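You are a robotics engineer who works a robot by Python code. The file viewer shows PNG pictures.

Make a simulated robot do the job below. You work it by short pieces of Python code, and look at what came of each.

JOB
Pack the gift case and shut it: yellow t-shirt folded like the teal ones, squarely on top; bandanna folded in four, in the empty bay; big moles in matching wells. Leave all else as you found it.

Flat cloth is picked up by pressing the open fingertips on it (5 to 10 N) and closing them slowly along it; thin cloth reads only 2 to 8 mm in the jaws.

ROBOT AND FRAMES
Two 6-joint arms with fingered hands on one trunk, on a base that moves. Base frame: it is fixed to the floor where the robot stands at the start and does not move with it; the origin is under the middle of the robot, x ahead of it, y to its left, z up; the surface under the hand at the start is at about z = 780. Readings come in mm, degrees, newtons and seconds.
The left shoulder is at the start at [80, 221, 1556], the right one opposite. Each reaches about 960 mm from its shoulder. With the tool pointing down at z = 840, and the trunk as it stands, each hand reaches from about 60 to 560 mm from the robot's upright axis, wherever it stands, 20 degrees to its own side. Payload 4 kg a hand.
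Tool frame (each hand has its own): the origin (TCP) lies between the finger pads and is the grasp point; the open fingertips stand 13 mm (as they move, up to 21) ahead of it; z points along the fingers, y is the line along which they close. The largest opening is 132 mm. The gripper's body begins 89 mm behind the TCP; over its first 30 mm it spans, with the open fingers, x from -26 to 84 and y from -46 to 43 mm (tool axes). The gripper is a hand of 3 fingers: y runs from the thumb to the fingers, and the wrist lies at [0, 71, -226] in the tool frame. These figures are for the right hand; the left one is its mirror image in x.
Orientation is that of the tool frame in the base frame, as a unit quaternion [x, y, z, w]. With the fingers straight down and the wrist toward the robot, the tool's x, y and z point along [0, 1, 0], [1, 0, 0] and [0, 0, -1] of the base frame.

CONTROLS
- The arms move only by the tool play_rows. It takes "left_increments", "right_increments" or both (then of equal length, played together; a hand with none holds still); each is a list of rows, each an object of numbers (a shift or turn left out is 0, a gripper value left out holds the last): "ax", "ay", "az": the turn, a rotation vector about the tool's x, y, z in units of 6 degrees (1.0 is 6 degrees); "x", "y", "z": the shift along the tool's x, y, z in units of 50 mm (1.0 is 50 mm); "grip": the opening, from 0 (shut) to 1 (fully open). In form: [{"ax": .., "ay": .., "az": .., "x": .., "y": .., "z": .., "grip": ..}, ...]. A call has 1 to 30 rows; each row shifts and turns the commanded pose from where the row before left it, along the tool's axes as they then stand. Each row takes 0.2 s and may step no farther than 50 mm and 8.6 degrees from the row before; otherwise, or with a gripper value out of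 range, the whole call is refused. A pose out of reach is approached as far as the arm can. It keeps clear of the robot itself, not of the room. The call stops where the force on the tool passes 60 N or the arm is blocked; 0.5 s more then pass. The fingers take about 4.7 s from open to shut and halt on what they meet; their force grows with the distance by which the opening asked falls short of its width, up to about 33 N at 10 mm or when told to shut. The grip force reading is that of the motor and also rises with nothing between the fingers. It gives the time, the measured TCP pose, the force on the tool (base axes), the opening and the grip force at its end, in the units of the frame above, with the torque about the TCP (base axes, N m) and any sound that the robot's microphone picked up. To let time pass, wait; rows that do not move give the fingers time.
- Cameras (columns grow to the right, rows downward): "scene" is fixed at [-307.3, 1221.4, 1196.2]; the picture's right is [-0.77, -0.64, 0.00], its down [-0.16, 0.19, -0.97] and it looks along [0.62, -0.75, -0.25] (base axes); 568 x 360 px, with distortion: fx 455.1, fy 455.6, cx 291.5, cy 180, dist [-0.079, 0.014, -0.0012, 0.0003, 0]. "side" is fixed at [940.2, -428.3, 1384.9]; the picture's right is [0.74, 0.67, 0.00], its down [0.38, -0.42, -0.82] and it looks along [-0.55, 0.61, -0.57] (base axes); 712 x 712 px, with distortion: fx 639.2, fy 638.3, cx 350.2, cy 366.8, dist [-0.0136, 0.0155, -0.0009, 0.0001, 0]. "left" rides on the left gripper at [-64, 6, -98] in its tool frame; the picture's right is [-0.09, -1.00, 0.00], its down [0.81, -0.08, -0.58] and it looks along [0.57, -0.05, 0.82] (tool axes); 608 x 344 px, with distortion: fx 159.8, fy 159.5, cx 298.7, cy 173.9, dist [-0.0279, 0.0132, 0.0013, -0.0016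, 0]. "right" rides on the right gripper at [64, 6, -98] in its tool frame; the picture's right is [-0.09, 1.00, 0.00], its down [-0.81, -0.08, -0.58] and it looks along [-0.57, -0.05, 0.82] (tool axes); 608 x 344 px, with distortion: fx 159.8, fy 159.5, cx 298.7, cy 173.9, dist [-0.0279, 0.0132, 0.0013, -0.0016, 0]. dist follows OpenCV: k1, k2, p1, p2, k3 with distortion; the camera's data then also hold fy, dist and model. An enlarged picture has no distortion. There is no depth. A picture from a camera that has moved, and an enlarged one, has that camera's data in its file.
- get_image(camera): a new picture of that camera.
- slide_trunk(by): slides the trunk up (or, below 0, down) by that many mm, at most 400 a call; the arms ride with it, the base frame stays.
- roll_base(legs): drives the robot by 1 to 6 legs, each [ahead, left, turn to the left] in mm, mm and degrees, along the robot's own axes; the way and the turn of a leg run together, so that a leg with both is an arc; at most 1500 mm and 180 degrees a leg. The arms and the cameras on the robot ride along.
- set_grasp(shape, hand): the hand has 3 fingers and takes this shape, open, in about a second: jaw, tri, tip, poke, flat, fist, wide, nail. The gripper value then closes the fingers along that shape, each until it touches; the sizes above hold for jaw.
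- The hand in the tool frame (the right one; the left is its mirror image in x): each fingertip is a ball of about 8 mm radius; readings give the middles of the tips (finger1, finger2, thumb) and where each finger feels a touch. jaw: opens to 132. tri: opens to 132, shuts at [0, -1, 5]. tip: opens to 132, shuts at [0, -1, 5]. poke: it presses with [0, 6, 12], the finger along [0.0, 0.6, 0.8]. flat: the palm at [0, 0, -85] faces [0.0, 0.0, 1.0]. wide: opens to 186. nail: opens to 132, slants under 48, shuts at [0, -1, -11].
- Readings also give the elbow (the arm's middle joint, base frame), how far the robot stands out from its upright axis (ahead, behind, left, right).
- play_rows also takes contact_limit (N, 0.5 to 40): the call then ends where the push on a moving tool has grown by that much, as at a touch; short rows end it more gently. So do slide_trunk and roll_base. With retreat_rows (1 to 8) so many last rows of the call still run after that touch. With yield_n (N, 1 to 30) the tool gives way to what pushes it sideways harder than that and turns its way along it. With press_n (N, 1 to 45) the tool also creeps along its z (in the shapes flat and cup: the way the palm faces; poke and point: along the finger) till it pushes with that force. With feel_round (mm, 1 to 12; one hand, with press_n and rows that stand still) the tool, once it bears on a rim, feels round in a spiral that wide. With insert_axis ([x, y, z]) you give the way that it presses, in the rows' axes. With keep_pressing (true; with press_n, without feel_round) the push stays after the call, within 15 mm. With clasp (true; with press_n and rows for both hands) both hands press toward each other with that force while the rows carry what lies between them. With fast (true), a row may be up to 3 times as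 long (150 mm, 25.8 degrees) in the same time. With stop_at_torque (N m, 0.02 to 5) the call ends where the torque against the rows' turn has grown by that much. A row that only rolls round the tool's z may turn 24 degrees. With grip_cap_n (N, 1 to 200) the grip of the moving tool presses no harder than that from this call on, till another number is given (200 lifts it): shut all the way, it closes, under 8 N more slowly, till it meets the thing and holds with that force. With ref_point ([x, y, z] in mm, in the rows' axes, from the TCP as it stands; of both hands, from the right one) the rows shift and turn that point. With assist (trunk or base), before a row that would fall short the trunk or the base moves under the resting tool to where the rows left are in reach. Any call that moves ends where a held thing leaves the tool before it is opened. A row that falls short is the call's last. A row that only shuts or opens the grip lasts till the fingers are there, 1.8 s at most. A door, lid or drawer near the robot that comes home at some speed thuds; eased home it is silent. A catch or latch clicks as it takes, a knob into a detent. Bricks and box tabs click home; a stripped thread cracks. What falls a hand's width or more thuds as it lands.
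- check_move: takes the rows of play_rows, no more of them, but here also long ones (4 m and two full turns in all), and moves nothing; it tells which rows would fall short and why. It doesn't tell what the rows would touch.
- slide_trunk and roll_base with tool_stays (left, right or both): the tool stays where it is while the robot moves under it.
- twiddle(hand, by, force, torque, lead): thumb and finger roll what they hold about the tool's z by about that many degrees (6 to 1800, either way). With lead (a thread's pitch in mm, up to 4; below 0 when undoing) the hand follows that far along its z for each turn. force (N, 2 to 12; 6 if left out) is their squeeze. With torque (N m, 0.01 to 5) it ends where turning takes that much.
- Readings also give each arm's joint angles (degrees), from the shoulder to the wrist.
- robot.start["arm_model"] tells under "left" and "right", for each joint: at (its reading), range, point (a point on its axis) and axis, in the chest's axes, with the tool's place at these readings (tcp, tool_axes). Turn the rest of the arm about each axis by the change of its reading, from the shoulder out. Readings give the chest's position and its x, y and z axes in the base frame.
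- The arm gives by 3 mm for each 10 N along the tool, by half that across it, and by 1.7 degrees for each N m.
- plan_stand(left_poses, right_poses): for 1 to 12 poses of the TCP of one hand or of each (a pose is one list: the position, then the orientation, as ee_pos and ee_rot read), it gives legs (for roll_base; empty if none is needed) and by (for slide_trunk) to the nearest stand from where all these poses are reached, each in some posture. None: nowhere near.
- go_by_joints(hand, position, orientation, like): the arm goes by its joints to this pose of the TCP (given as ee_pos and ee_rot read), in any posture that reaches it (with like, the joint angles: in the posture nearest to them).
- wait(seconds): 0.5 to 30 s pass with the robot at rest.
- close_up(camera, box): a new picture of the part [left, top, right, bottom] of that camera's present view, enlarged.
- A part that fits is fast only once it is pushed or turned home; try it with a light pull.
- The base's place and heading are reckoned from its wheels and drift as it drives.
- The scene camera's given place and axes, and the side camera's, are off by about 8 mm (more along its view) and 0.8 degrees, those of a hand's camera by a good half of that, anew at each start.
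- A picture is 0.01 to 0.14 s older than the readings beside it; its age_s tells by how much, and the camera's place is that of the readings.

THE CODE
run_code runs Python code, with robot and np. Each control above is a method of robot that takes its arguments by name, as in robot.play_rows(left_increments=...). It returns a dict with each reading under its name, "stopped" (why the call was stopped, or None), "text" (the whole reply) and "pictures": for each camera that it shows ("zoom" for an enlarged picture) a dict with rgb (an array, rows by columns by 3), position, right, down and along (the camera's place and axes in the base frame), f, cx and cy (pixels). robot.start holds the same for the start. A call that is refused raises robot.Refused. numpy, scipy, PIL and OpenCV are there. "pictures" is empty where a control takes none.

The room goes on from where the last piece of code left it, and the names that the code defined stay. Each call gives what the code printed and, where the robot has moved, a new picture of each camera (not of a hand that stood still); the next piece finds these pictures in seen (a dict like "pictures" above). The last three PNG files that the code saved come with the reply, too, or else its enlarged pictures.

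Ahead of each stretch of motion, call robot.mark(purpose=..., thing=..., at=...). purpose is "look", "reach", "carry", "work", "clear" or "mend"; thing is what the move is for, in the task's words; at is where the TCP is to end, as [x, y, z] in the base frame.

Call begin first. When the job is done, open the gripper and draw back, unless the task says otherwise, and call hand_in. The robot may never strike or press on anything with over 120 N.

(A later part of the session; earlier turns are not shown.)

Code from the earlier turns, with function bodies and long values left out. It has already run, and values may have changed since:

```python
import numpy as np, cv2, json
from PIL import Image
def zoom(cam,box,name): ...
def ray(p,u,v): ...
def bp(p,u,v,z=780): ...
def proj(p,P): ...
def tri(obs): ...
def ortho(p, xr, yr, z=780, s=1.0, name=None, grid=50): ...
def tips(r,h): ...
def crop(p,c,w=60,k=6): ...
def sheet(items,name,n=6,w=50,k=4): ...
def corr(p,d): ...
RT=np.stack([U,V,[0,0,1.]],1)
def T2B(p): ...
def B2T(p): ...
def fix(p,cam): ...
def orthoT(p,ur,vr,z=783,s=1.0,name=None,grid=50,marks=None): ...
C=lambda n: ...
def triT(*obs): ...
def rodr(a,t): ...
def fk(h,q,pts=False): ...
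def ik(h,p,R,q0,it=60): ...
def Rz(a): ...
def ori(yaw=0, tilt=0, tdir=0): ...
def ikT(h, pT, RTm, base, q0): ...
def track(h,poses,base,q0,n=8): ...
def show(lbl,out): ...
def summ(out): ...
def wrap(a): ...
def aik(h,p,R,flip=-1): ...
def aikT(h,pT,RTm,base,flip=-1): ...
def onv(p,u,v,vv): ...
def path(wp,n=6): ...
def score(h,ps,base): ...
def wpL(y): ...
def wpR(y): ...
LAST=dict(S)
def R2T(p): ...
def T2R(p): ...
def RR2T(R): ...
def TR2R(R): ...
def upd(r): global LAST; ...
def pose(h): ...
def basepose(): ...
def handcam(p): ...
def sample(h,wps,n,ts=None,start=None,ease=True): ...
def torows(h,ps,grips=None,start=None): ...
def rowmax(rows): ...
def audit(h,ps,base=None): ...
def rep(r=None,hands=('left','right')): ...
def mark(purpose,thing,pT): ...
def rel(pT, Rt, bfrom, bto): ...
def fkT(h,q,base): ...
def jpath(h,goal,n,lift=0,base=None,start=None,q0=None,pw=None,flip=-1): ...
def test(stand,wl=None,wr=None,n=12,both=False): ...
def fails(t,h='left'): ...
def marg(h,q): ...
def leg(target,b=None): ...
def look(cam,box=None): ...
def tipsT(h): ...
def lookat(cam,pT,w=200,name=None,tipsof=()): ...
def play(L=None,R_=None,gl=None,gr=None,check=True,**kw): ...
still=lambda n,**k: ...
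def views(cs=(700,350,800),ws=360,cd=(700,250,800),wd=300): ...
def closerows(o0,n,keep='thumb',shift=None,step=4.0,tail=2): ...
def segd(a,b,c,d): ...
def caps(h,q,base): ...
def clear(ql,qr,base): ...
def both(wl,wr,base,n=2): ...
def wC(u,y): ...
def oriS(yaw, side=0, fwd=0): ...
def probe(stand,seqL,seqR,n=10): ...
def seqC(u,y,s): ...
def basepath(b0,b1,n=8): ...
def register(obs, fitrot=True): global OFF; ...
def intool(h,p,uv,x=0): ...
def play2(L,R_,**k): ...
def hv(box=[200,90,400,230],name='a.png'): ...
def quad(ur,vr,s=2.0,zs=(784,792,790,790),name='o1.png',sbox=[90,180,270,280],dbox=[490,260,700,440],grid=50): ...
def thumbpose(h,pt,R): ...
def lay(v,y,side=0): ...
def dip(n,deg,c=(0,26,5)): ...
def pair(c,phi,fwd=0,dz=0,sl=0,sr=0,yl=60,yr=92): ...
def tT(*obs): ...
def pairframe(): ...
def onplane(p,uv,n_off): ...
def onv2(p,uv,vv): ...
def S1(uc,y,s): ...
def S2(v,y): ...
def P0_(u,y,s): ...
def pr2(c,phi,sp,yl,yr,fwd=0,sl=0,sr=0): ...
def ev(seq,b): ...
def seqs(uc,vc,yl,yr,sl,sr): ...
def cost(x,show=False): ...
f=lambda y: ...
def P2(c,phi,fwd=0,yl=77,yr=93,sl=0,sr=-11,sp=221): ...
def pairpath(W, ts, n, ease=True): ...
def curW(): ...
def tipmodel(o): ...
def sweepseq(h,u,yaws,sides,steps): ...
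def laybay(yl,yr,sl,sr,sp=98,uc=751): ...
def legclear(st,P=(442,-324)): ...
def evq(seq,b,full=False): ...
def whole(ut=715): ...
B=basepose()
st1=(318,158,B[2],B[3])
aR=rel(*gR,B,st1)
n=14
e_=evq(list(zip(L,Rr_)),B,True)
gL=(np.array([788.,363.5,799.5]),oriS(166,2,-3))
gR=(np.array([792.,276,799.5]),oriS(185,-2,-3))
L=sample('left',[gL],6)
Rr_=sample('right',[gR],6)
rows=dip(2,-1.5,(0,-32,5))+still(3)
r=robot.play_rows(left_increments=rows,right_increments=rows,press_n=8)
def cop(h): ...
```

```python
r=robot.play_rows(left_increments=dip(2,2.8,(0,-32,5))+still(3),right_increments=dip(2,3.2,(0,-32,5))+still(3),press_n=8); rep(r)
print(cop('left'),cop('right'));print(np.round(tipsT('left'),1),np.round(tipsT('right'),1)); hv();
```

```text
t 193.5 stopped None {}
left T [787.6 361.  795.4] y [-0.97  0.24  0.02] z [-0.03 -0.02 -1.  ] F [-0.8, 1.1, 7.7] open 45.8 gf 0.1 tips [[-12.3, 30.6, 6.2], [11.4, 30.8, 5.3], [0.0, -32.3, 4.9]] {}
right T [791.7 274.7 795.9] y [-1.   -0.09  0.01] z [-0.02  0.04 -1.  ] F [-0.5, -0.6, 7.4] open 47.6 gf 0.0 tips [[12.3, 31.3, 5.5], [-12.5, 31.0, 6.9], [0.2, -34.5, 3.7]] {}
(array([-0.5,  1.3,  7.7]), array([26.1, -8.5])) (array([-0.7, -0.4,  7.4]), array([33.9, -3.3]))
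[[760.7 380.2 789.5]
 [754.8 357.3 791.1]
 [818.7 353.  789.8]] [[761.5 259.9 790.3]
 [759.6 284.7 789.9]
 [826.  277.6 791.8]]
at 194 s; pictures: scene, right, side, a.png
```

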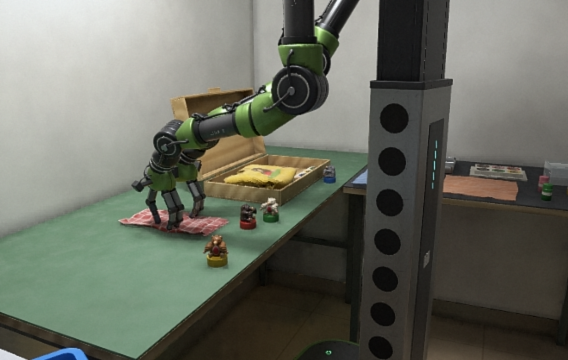

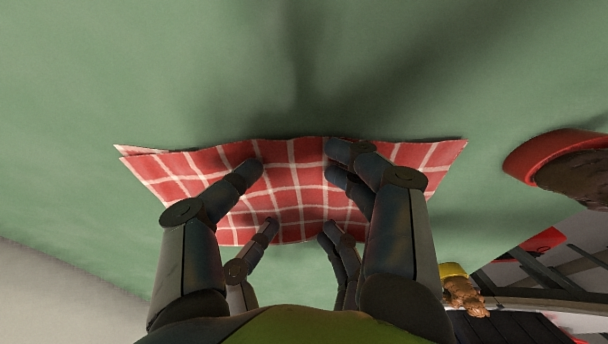

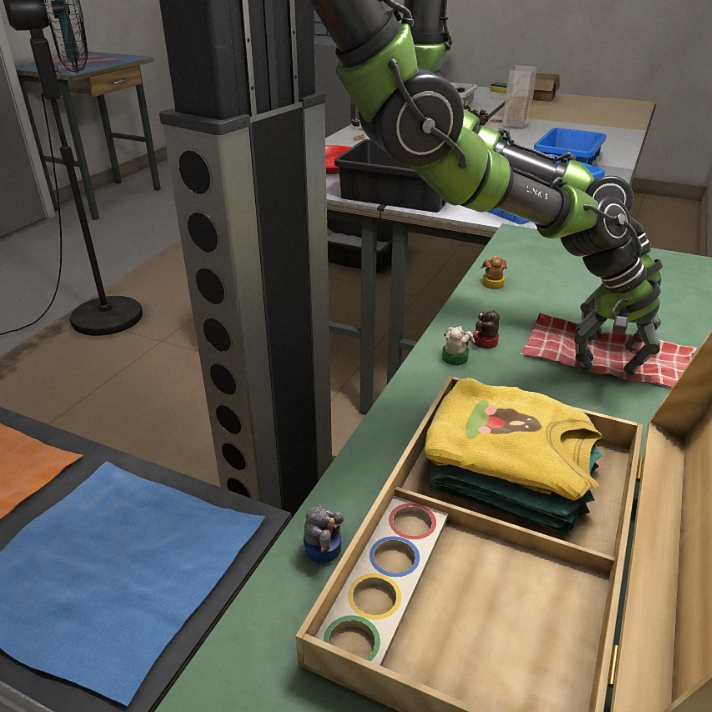

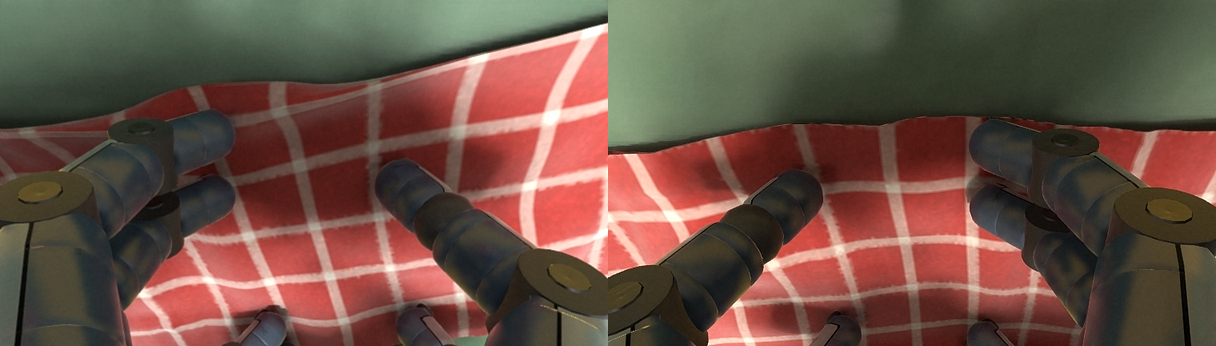

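```python
rows=closerows(46,12,keep='thumb',shift=1.5,tail=2)
rows=[dict(r_, y=r_.get('y',-0.002)) for r_ in rows]
r=robot.play_rows(left_increments=rows,right_increments=rows,press_n=8); rep(r)
print(cop('left'),cop('right'));print(np.round(tipsT('left'),1),np.round(tipsT('right'),1)); hv(name='c.png');
qa=lookat('scene',(790,320,800),350,'a.png');qb=lookat('side',(790,320,800),350,'b.png')
```

```text
t 200.0 stopped None {}
left T [789.9 359.8 792.8] y [-0.97  0.24  0.03] z [-0.04 -0.02 -1.  ] F [1.1, -2.2, 8.2] open 10.5 gf 33.2 tips [[-12.1, 7.5, 3.1], [12.3, 7.6, 2.3], [0.2, -2.9, -1.6]] {}
right T [792.4 274.8 792.8] y [-1.   -0.09  0.02] z [-0.02  0.04 -1.  ] F [-2.2, 1.4, 7.5] open 8.4 gf 33.6 tips [[12.3, 6.2, 2.1], [-11.7, 6.6, 3.1], [-0.5, -3.6, -1.6]] {}
(array([ 0.4, -2.4,  8.2]), array([0.3, 7.6])) (array([-1.7,  2. ,  7.5]), array([ 15.7, -13. ]))
[[785.5 373.3 789.6]
 [779.5 349.7 791.1]
 [792.7 359.  794.3]] [[787.2 262.1 790.3]
 [784.7 286.  790.3]
 [796.  275.5 794.4]]
at 200 s; pictures: scene, right, left, side, c.png, a.png, b.png
```

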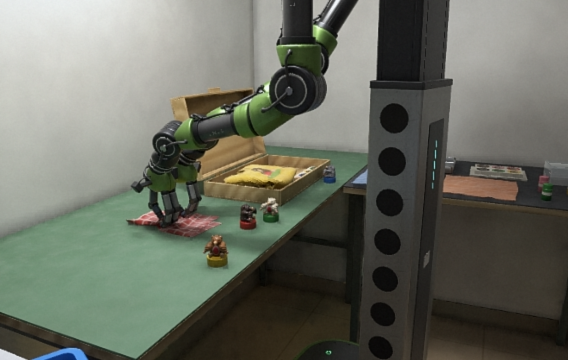

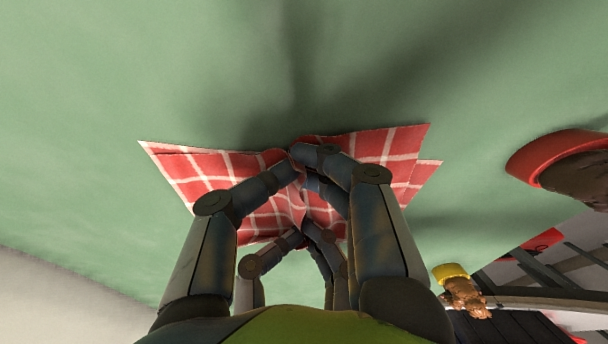

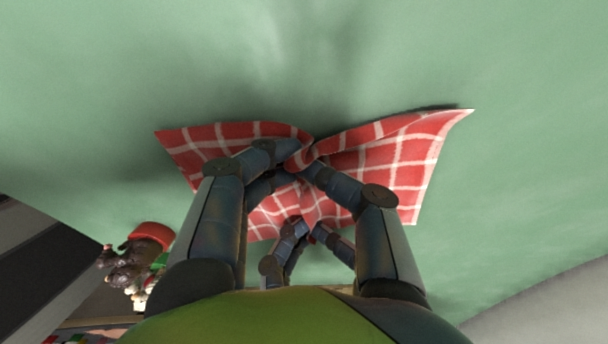

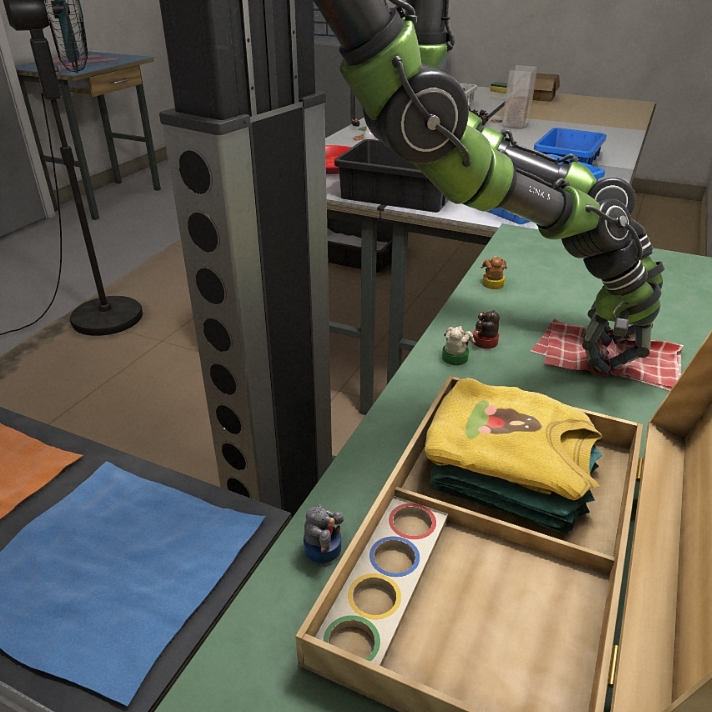

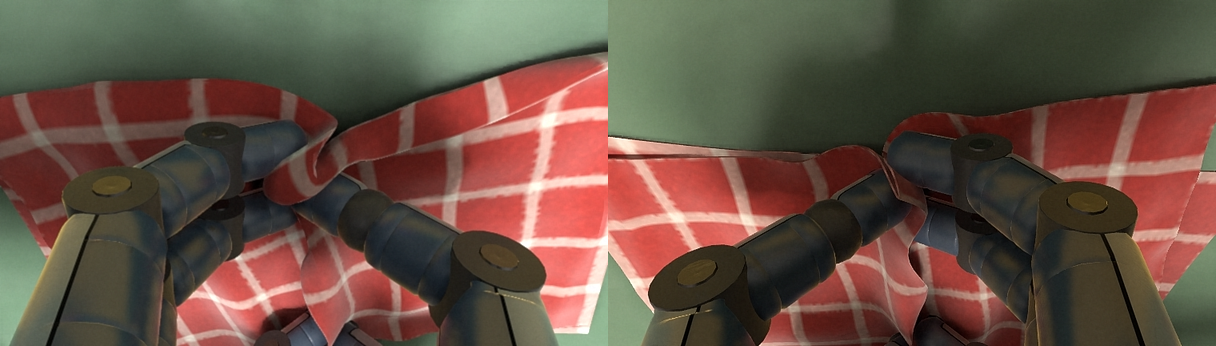

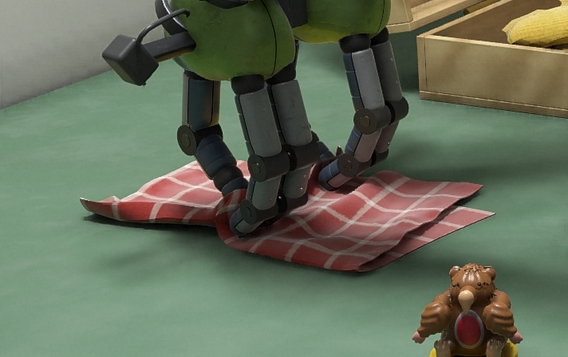

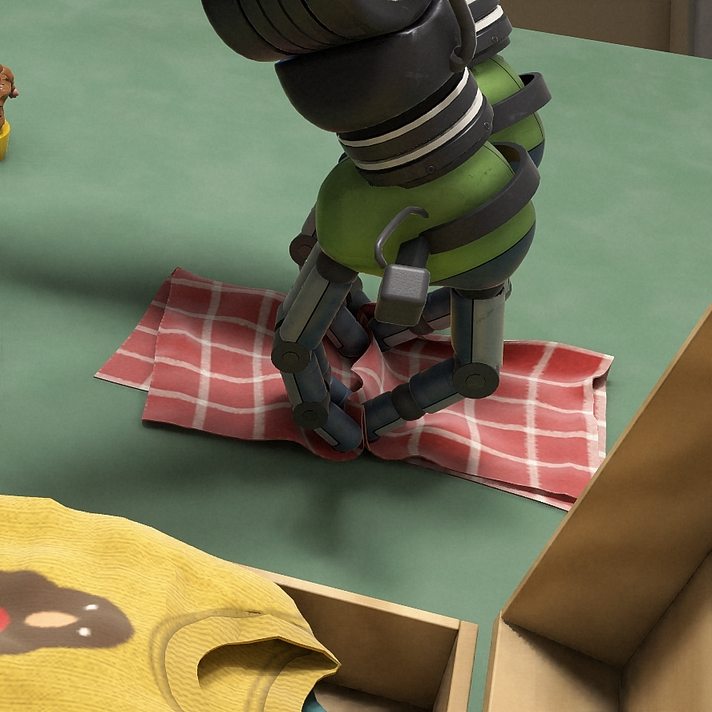

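```python
quad((620,960),(210,430),s=1.8,zs=(785,785,785,785),name='c.png',sbox=[120,180,260,270],dbox=[490,280,712,440])
Image.fromarray(look('right',[240,115,360,225])['rgb']).resize((1000,917) ,Image.LANCZOS).save('a.png')
q=look('side',[570,330,650,390]);print(q['rgb'].shape); Image.fromarray(q['rgb']).save('b.png')
```

```text
(712, 712, 3)
at 200 s; pictures: c.png, a.png, b.png
```

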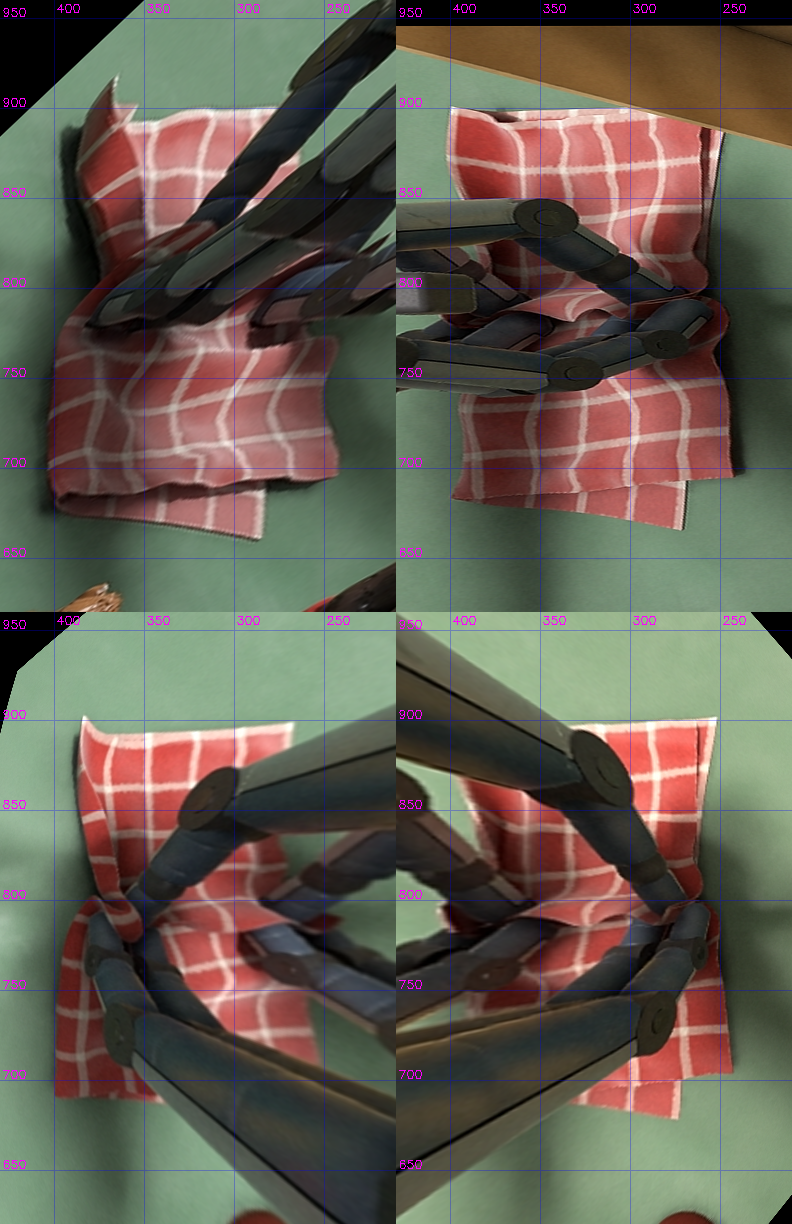

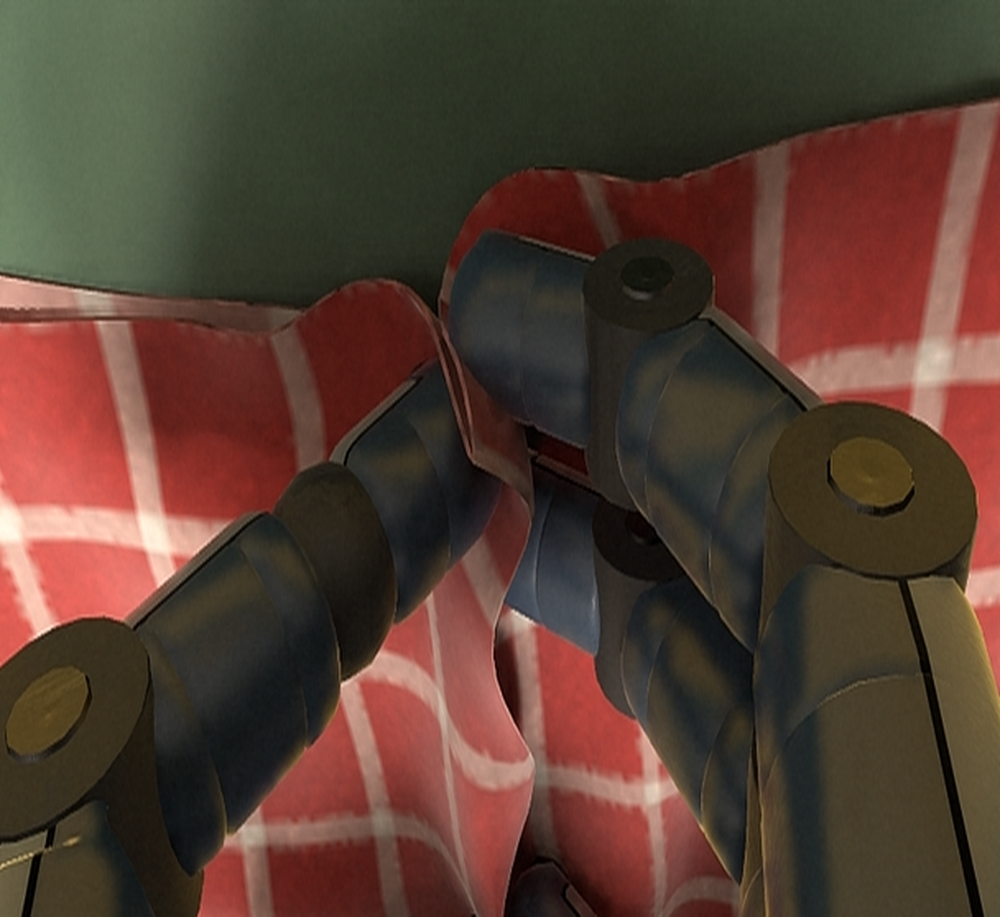

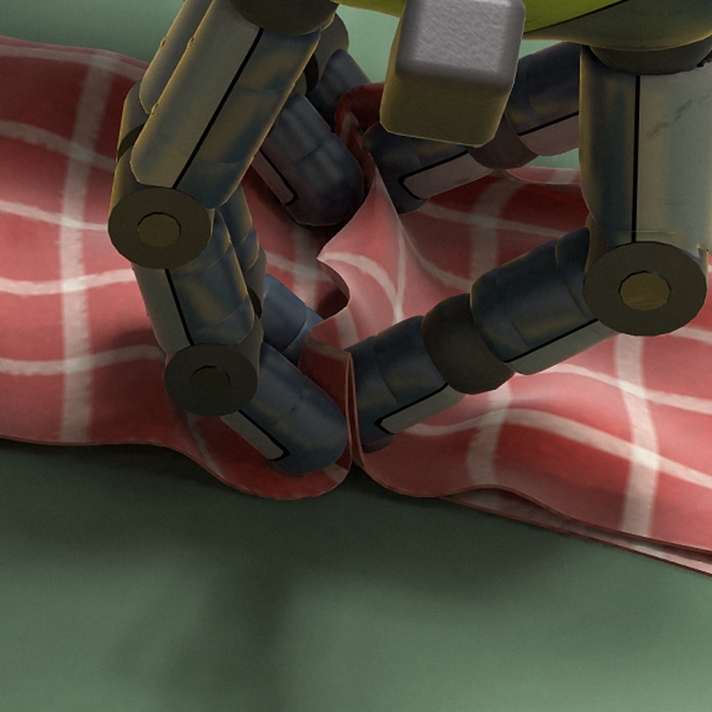

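```python
pl,Rl=pose('left');pr_,Rr=pose('right')
L=[];Rr_=[]
zs=[797,803,811,821,833,847,862,878,894,910,925,938,948,954]
for i,z in enumerate(zs):
    s_=min(1,(i+1)/6)
    L.append((np.array([pl[0],pl[1]+0.5*s_,z]),Rl)); Rr_.append((np.array([pr_[0],pr_[1]-0.5*s_,z]),Rr))
print(evq(list(zip(L,Rr_)),basepose(),True))
mark('work','bandanna (second fold)',Rr_[-1][0])
r=play(L,Rr_)
qa=lookat('scene',(790,320,880),350,'a.png');qb=lookat('side',(790,320,880),300,'b.png'); hv([200,40,400,230],name='c.png');
```

```text
[(14, 16, 3), (13, 18, 3), (13, 21, 3), (13, 25, 3), (12, 29, 3), (12, 33, 3), (11, 37, 3), (11, 40, 3), (11, 38, 3), (10, 37, 3), (10, 35, 3), (10, 34, 3), (10, 34, 3), (10, 33, 3)]
t 203.3 stopped None {}
left T [788.3 360.1 950.2] y [-0.97  0.24  0.03] z [-0.04 -0.02 -1.  ] F [1.1, -3.3, -0.2] open 10.1 gf 32.3 tips [[-12.1, 7.5, 3.1], [12.3, 7.6, 2.3], [0.2, -2.9, -1.6]] {}
right T [791.7 274.  950.7] y [-1.   -0.09  0.02] z [-0.03  0.04 -1.  ] F [-1.8, 3.7, -0.2] open 8.0 gf 33.4 tips [[11.5, 5.0, 1.8], [-12.2, 6.6, 4.1], [-0.5, -3.6, -1.6]] {}
["left joints allow a turn about the tool's z of: [90.0, 0.0]", "right joints allow a turn about the tool's z of: [30.0, -20.0]"]
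at 204 s; pictures: scene, right, left, side, a.png, b.png, c.png
```

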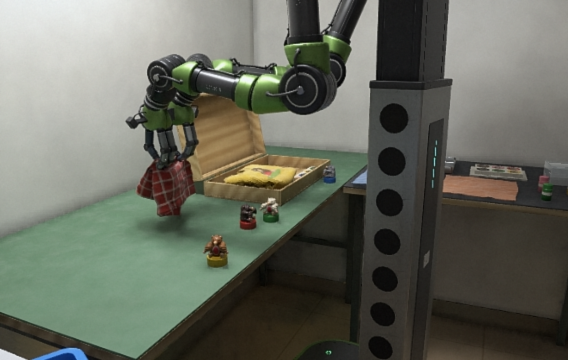

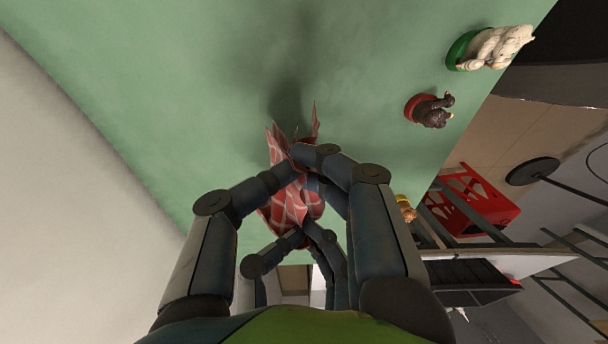

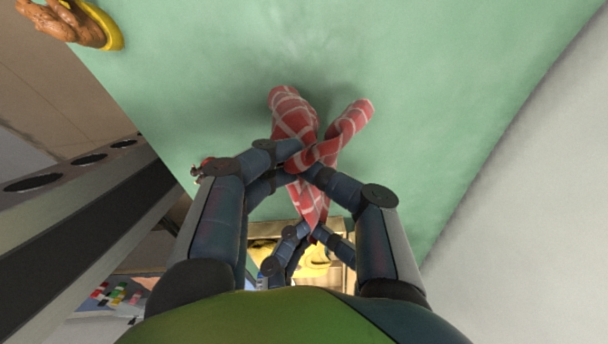

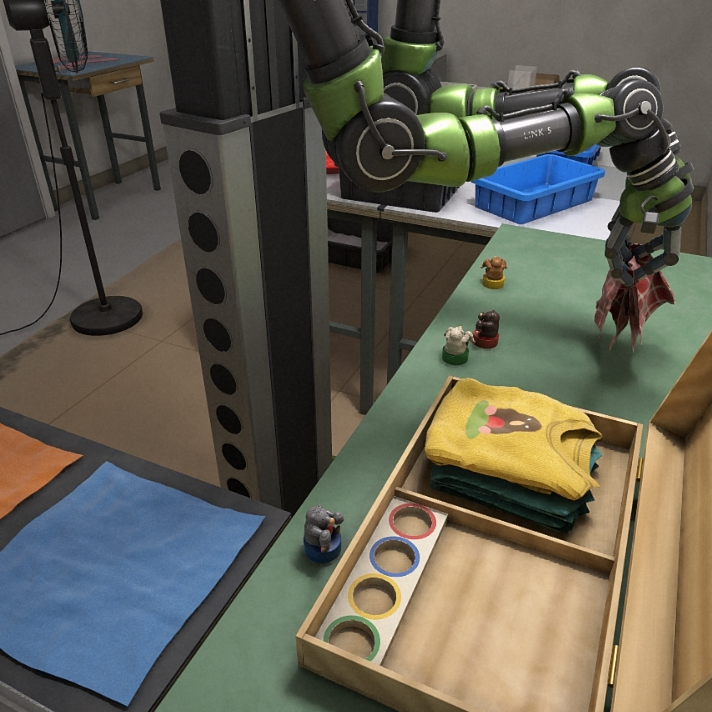

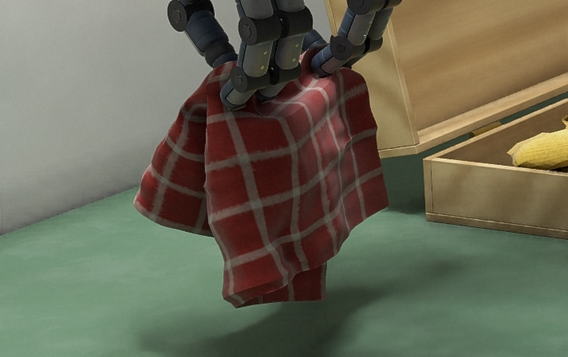

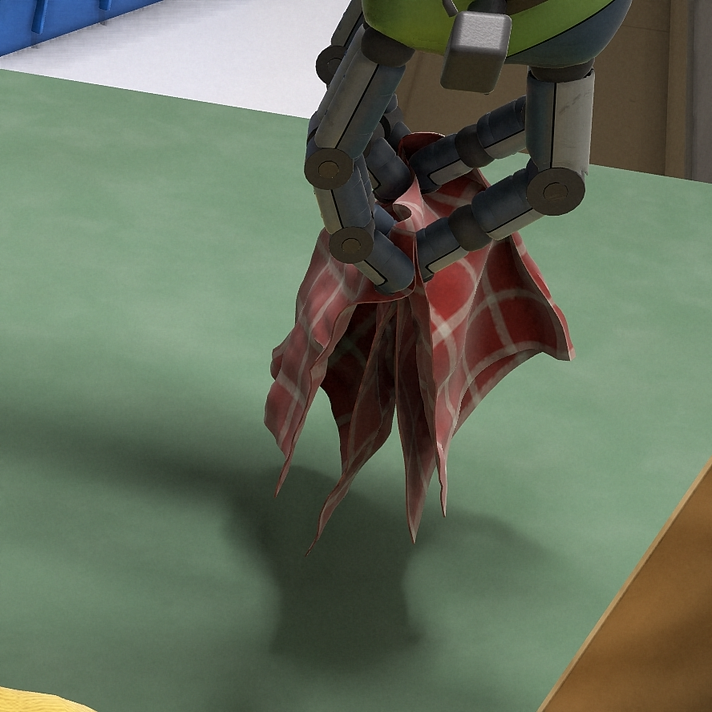

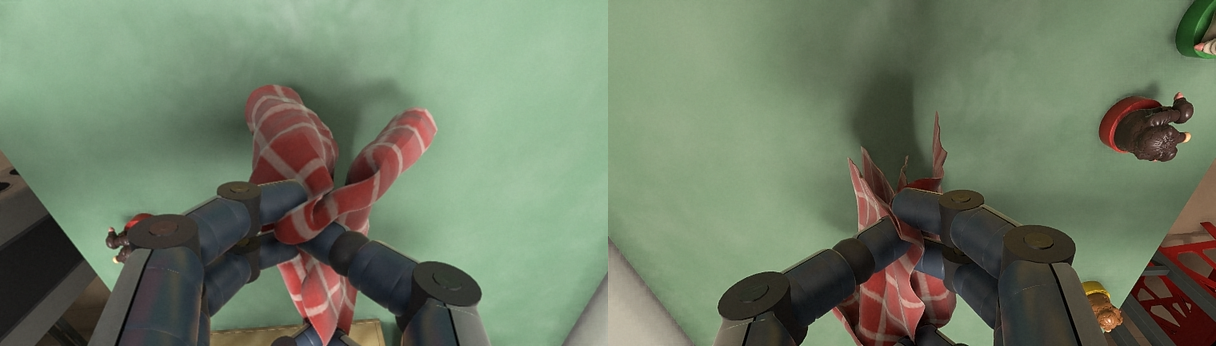

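```python
ha,hb=hv([200,40,400,230],name='c.png')
print('outer finger',tT((qb,277,494),(qa,387,208),(hb,328,112)))
print('inner finger',tT((qb,306,556),(qa,324,298),(hb,298,155)))
print('inner thumb',tT((qb,414,542),(hb,256,148)),tT((qb,414,542),(hb,241,158)))
print('outer thumb',tT((qb,444,516),(hb,241,158)),tT((qb,444,516),(hb,256,148)))
print('fold corner thumb',tT((qb,571,360),(qa,134,205),(ha,433,118)))
print('fold corner finger',tT((qa,225,298),(ha,255,90)))
Image.fromarray(look('right',[255,80,345,170])['rgb']).resize((1216,688),Image.LANCZOS).save('a.png')
lookat('scene',(790,320,880),230,'b.png');
```

```text
outer finger ([768.0, 249.8, 845.6], np.float64(4.4))
inner finger ([786.6, 296.1, 793.8], np.float64(8.8))
inner thumb ([823.1, 281.6, 819.2], np.float64(0.6)) ([829.8, 289.4, 816.4], np.float64(17.6))
outer thumb ([832.4, 284.1, 833.2], np.float64(3.1)) ([826.0, 276.0, 836.7], np.float64(12.9))
fold corner thumb ([865.8, 375.0, 869.4], np.float64(2.6))
fold corner finger ([764.9, 405.7, 834.8], np.float64(12.0))
at 204 s; pictures: c.png, a.png, b.png
```

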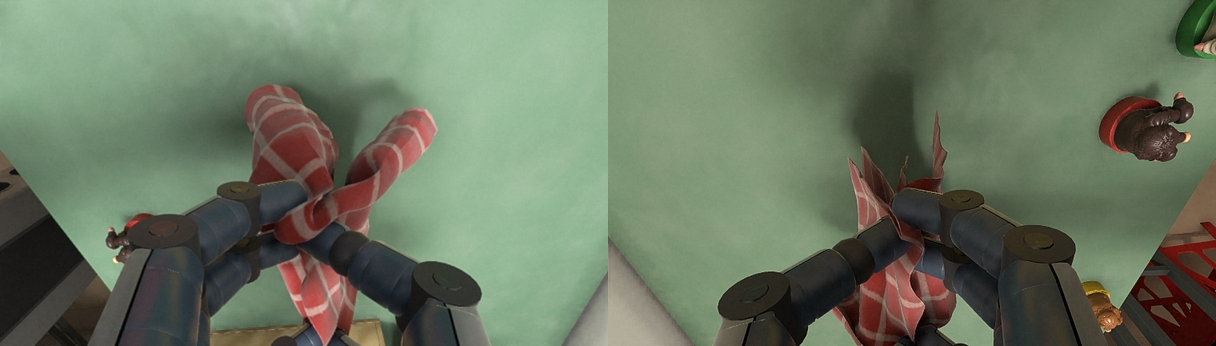

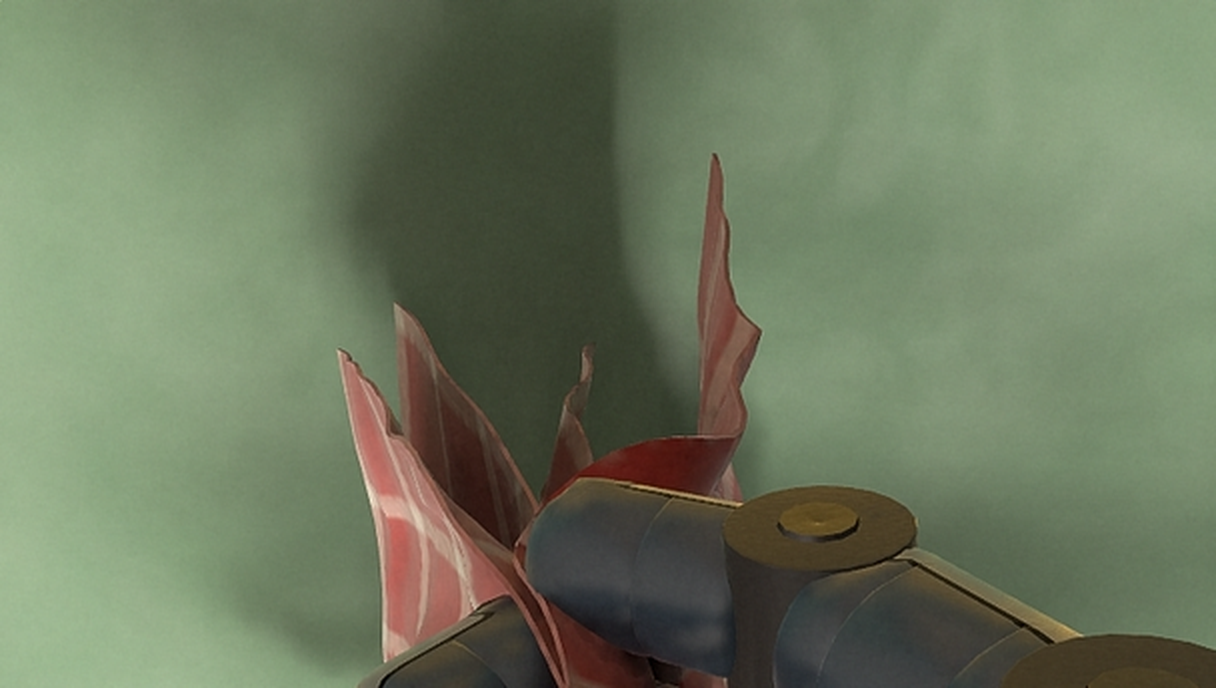

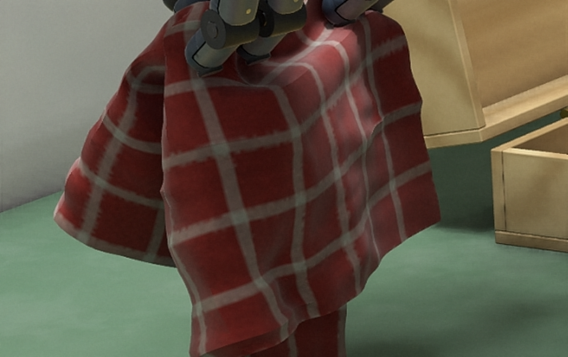

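```python
B=basepose();print(np.round(B,1))
def laytab(c,phi,yl,yr,sl,sr,sp=86):
    d=np.array([-np.sin(np.radians(phi)),np.cos(np.radians(phi)),0]); c=np.array([c[0],c[1],0.])
    return [pr2(c-d*175+[0,0,955],phi,sp,yl,yr,0,sl,sr),pr2(c-d*90+[0,0,875],phi,sp,yl,yr,5,sl,sr),pr2(c+[0,0,803],phi,sp,yl,yr,10,sl,sr),pr2(c+d*40+[0,0,807],phi,sp,yl,yr,-5,sl,sr)]
for c_ in [(760,300),(800,300),(760,340),(800,340)]:
  for phi in (-15,-5,5):
    print(c_,phi,[evq(laytab(c_,phi,76,100,sl,sr),B) for sl,sr in ((3,-20),(8,-20),(3,-30),(10,-30))])
print()
for c_ in [(800,230),(840,230),(800,280),(840,280),(870,280)]:
  for phi in (75,85,95):
    print(c_,phi,[evq([pr2((*c_,z),phi,105,yl,92,0,0,0) for z in (795,945)],B) for yl in (70,78,86)])
```

```text
[ 319.6  160.7   -9.  1520.5]
(760, 300) -15 [(0, -99, -51), (0, -99, -49), (0, -99, -30), (0, -99, -32)]
(760, 300) -5 [(0, -99, -40), (0, -99, -40), (0, -99, -19), (0, -99, -13)]
(760, 300) 5 [(0, -99, -22), (0, -99, -21), (0, -99, 0), (0, -99, 0)]
(800, 300) -15 [(0, -99, -51), (0, -99, -55), (0, -99, -37), (0, -99, -39)]
(800, 300) -5 [(0, -99, -37), (0, -99, -35), (0, -99, -16), (0, -99, -6)]
(800, 300) 5 [(0, -99, -21), (0, -99, -18), (0, -99, 0), (0, -99, 0)]
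(760, 340) -15 [(0, -99, -60), (0, -99, -64), (0, -99, -48), (0, -99, -53)]
(760, 340) -5 [(0, -99, -50), (0, -99, -49), (0, -99, -28), (0, -99, -23)]
(760, 340) 5 [(0, -99, -35), (0, -99, -36), (0, -99, -14), (0, -99, -8)]
(800, 340) -15 [(0, -99, -67), (0, -99, -72), (0, -99, -54), (0, -99, -59)]
(800, 340) -5 [(0, -99, -45), (0, -99, -43), (0, -99, -26), (0, -99, -26)]
(800, 340) 5 [(0, -99, -32), (0, -99, -30), (0, -99, -10), (0, -99, -1)]

(800, 230) 75 [(15, 31, 15), (11, 31, 12), (0, 31, 3)]
(800, 230) 85 [(8, 32, 15), (-2, 32, 13), (-15, 32, 3)]
(800, 230) 95 [(-5, 21, 15), (-20, 21, 13), (-36, 21, 3)]
(840, 230) 75 [(21, 21, 15), (12, 21, 12), (2, 21, 3)]
(840, 230) 85 [(10, 21, 15), (0, 21, 12), (-13, 21, 3)]
(840, 230) 95 [(-3, 18, 15), (-17, 18, 13), (-33, 18, 3)]
(800, 280) 75 [(14, 21, 15), (14, 21, 12), (10, 21, 3)]
(800, 280) 85 [(12, 22, 15), (8, 22, 12), (-2, 22, 3)]
(800, 280) 95 [(5, 22, 15), (-5, 22, 12), (-21, 22, 3)]
(840, 280) 75 [(21, 7, 15), (20, 7, 12), (10, 7, 3)]
(840, 280) 85 [(18, 8, 15), (8, 8, 12), (-2, 8, 3)]
(840, 280) 95 [(5, 8, 15), (-5, 8, 12), (-19, 8, 3)]
(870, 280) 75 [(0, -99, 0), (0, -99, 0), (0, -99, 0)]
(870, 280) 85 [(0, -99, 0), (0, -99, 0), (-1, -99, 0)]
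(870, 280) 95 [(0, -99, 0), (-4, -99, 0), (-15, -99, 0)]
at 204 s; pictures: none, as the robot has not moved
```

```python
B=basepose(); pl,Rl=pose('left');pr_,Rr=pose('right')
for zl in (990,1020):
    for th in (0,15,30,45,60,70,80):
        t=np.radians(th); P=np.array([790,350-74*np.cos(t),zl-74*np.sin(t)])
        row=[]
        for sd in (-th*0.6,-th*0.8,-th):
            R_=oriS(183,sd-2,0); q=aikT('right',P,R_,B)
            row.append((evq([((np.array([788,360,zl]),Rl),(P,R_))],B),None if q is None else np.round(q[[1,3,4,5,6]]).astype(int).tolist()))
        print(zl,th,np.round(P),row)
```

```text
990 0 [790. 276. 990.] [((8, 34, 0), [17, 86, -25, -71, -138]), ((8, 34, 0), [17, 86, -25, -71, -138]), ((8, 34, 0), [17, 86, -25, -71, -138])]
990 15 [790. 279. 971.] [((8, 35, 19), [13, 87, -18, -63, -136]), ((8, 35, 25), [12, 88, -15, -61, -136]), ((8, 35, 32), [11, 89, -12, -59, -137])]
990 30 [790. 286. 953.] [((8, 34, 36), [11, 86, -11, -54, -135]), ((8, 32, 44), [9, 87, -4, -50, -137]), ((8, 31, 48), [7, 87, 3, -45, -139])]
990 45 [790. 298. 938.] [((8, 33, 44), [9, 83, -2, -44, -136]), ((8, 30, 51), [7, 83, 10, -37, -142]), ((8, 20, 58), [6, 80, 26, -31, -152])]
990 60 [790. 313. 926.] [((8, 32, 48), [9, 79, 8, -35, -139]), ((8, 16, 57), [7, 75, 32, -26, -156]), ((8, -14, 66), [7, 68, 70, -23, 173])]
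990 70 [790. 325. 920.] [((8, 27, 50), [9, 75, 17, -29, -144]), ((8, -3, 60), [8, 68, 58, -21, -176]), ((8, -45, 70), [11, 56, 107, -26, 143])]
990 80 [790. 337. 917.] [((8, 19, 51), [10, 71, 30, -23, -153]), ((8, -32, 63), [10, 60, 91, -21, 156]), ((8, -66, 74), [17, 38, 134, -38, 121])]
1020 0 [ 790.  276. 1020.] [((7, 32, 0), [18, 90, -24, -75, -140]), ((7, 32, 0), [18, 90, -24, -75, -140]), ((7, 32, 0), [18, 90, -24, -75, -140])]
1020 15 [ 790.  279. 1001.] [((7, 34, 19), [14, 92, -17, -68, -138]), ((7, 34, 25), [13, 93, -15, -66, -138]), ((7, 34, 32), [12, 94, -12, -64, -138])]
1020 30 [790. 286. 983.] [((7, 35, 36), [11, 91, -10, -59, -136]), ((7, 33, 44), [9, 92, -4, -55, -137]), ((7, 31, 48), [7, 92, 2, -50, -139])]
1020 45 [790. 298. 968.] [((7, 33, 44), [9, 88, -2, -49, -136]), ((7, 30, 51), [7, 88, 9, -42, -140]), ((7, 24, 58), [5, 86, 23, -36, -148])]
1020 60 [790. 313. 956.] [((7, 32, 48), [8, 84, 7, -40, -138]), ((7, 21, 57), [6, 82, 27, -31, -150]), ((7, -1, 66), [6, 75, 59, -25, -174])]
1020 70 [790. 325. 950.] [((7, 30, 50), [8, 81, 15, -34, -141]), ((7, 7, 60), [7, 76, 47, -25, -164]), ((7, -30, 70), [8, 65, 94, -25, 157])]
1020 80 [790. 337. 947.] [((7, 24, 51), [8, 77, 25, -28, -147]), ((7, -15, 63), [8, 68, 75, -22, 173]), ((7, -54, 74), [12, 51, 124, -32, 133])]
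at 204 s; pictures: none, as the robot has not moved
```

```python
pl,Rl=pose('left');pr_,Rr=pose('right')
n=12;L=[];Rr_=[]
top0=pr_+np.array([0,4,20.]); piv0=np.array([top0[0],350,pl[2]+18]); toploc=Rr.T@(top0-pr_); arm0=top0-piv0
for i in range(1,n+1):
    s_=i/n; s_=0.65*s_+0.35*(0.5-0.5*np.cos(np.pi*s_))
    dz=55*s_; th=np.radians(55*s_)
    Q=rodr([1,0,0],th); Qt=rodr([1,0,0],th*46/55)
    top=piv0+[0,0,dz]+Q@arm0*(1-0.05*min(1,3*s_)); R_=Qt@Rr
    L.append((pl+[0,0,dz],Rl)); Rr_.append((top-R_@toploc,R_))
print(np.round(Rr_[-1][0]),np.round(Rr_[-1][1],2)); print(evq(list(zip(L,Rr_)),basepose(),True))
assert Rr_[-1][1][1,2]>0.5 and Rr_[-1][0][2]<L[-1][0][2]-30
mark('mend','bandanna (true up the inner layers)',Rr_[-1][0])
r=play(L,Rr_)
qa=lookat('scene',(790,330,920),330,'a.png');qb=lookat('side',(790,330,920),280,'b.png'); ha,hb=hv([200,40,400,230],name='c.png');
```

```text
[792. 320. 952.] [[ 0.09 -1.   -0.03]
 [-0.66 -0.08  0.75]
 [-0.75 -0.05 -0.66]]
[(10, 33, 8), (9, 33, 13), (9, 34, 19), (9, 33, 25), (9, 33, 32), (9, 32, 33), (8, 31, 35), (8, 30, 36), (8, 27, 38), (8, 25, 39), (8, 22, 40), (8, 19, 40)]
t 206.8 stopped None {}
left T [ 788.5  360.3 1005.5] y [-0.97  0.24  0.03] z [-0.04 -0.02 -1.  ] F [0.3, 0.2, -0.4] open 10.1 gf 33.1 tips [[-12.1, 7.5, 3.1], [12.3, 7.6, 2.3], [0.2, -2.9, -1.6]] {}
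right T [792.7 320.  952.3] y [-1.   -0.07 -0.05] z [-0.02  0.74 -0.67] F [-0.2, -1.7, 0.6] open 7.3 gf 32.7 tips [[11.6, 5.4, 2.7], [-12.2, 6.6, 4.1], [-0.5, -3.6, -1.6]] {}
["left joints allow a turn about the tool's z of: [70.0, 0.0]", "right joints allow a turn about the tool's z of: [340.0, 0.0]"]
at 207 s; pictures: scene, right, left, side, a.png, b.png, c.png
```

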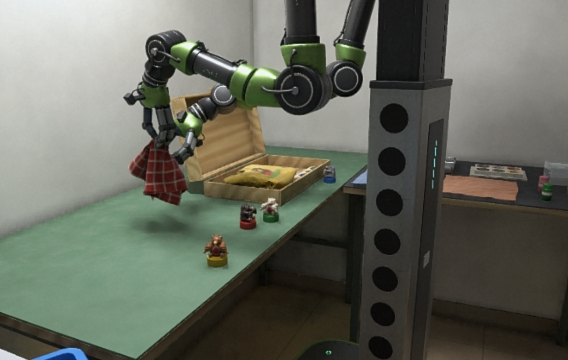

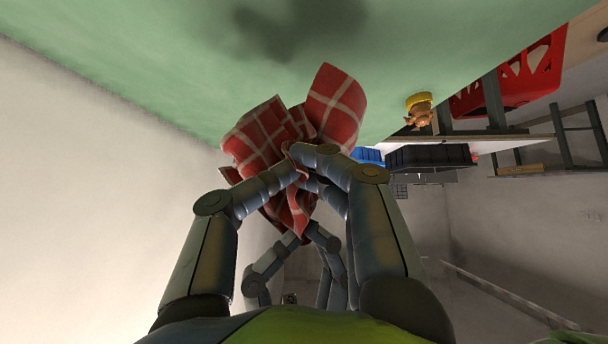

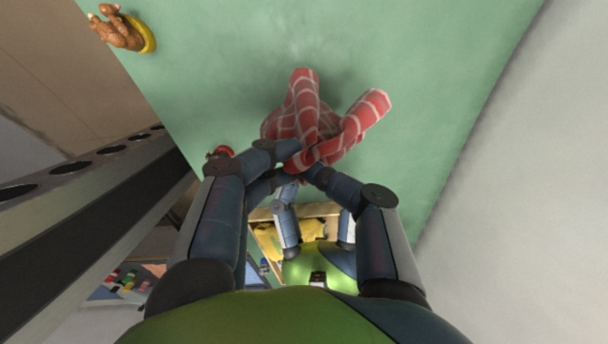

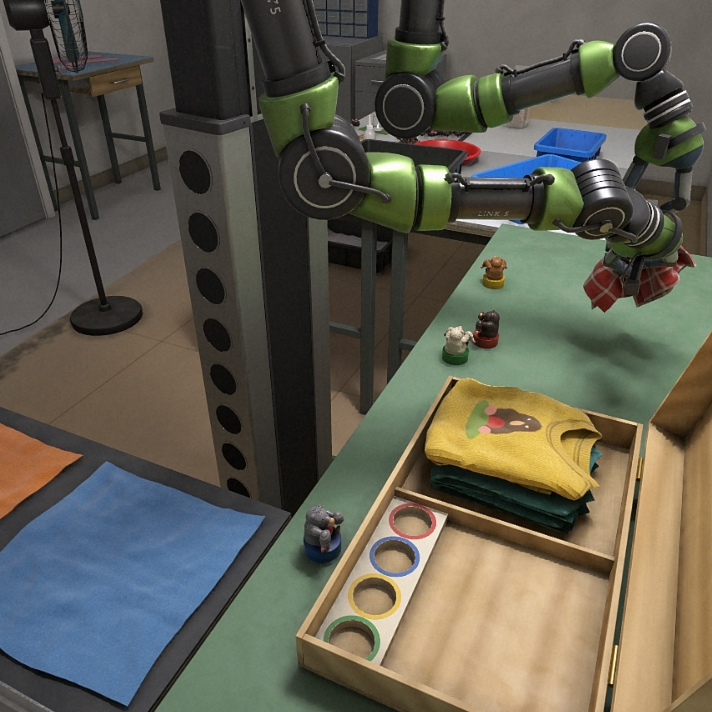

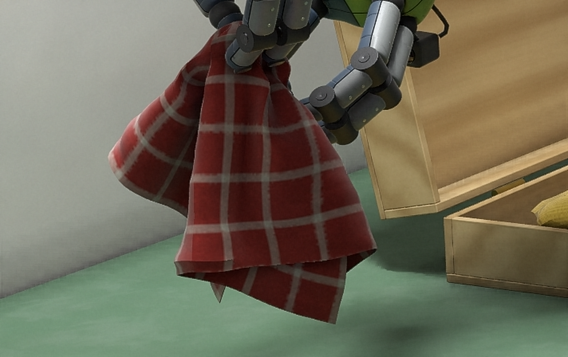

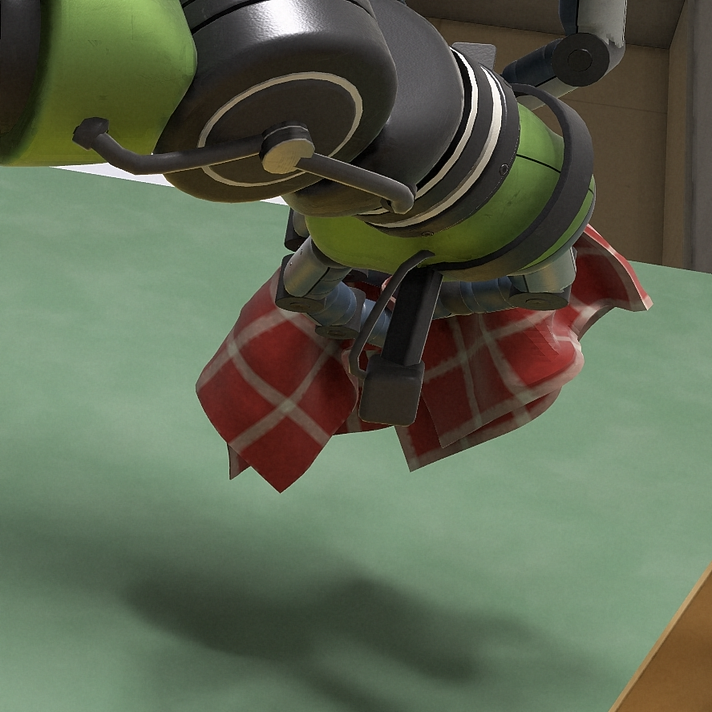

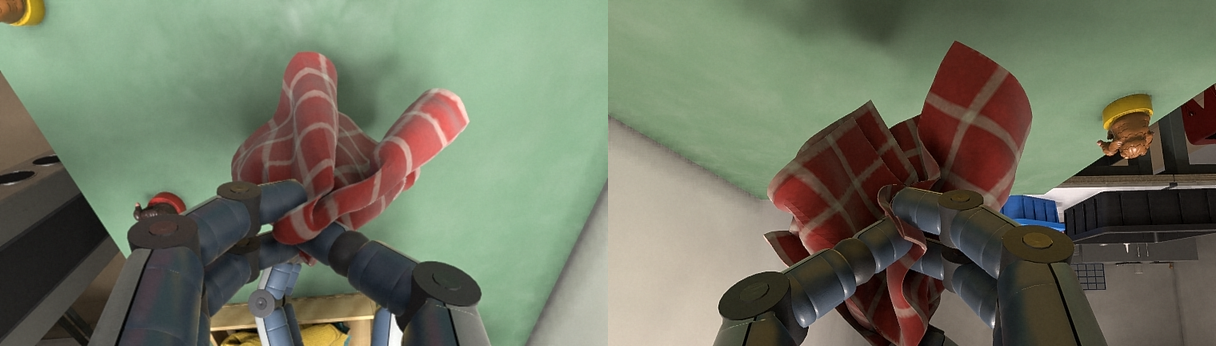

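```python
q=look('right',[215,95,385,191]); Image.fromarray(q['rgb']).resize((1216,688),Image.LANCZOS).save('a.png')
q=look('right',[250,120,352,178]); Image.fromarray(q['rgb']).resize((1216,688),Image.LANCZOS).save('b.png')
q=look('left',[230,130,390,220]); Image.fromarray(q['rgb']).resize((1216,688),Image.LANCZOS).save('c.png')
```

```text
at 207 s; pictures: a.png, b.png, c.png
```

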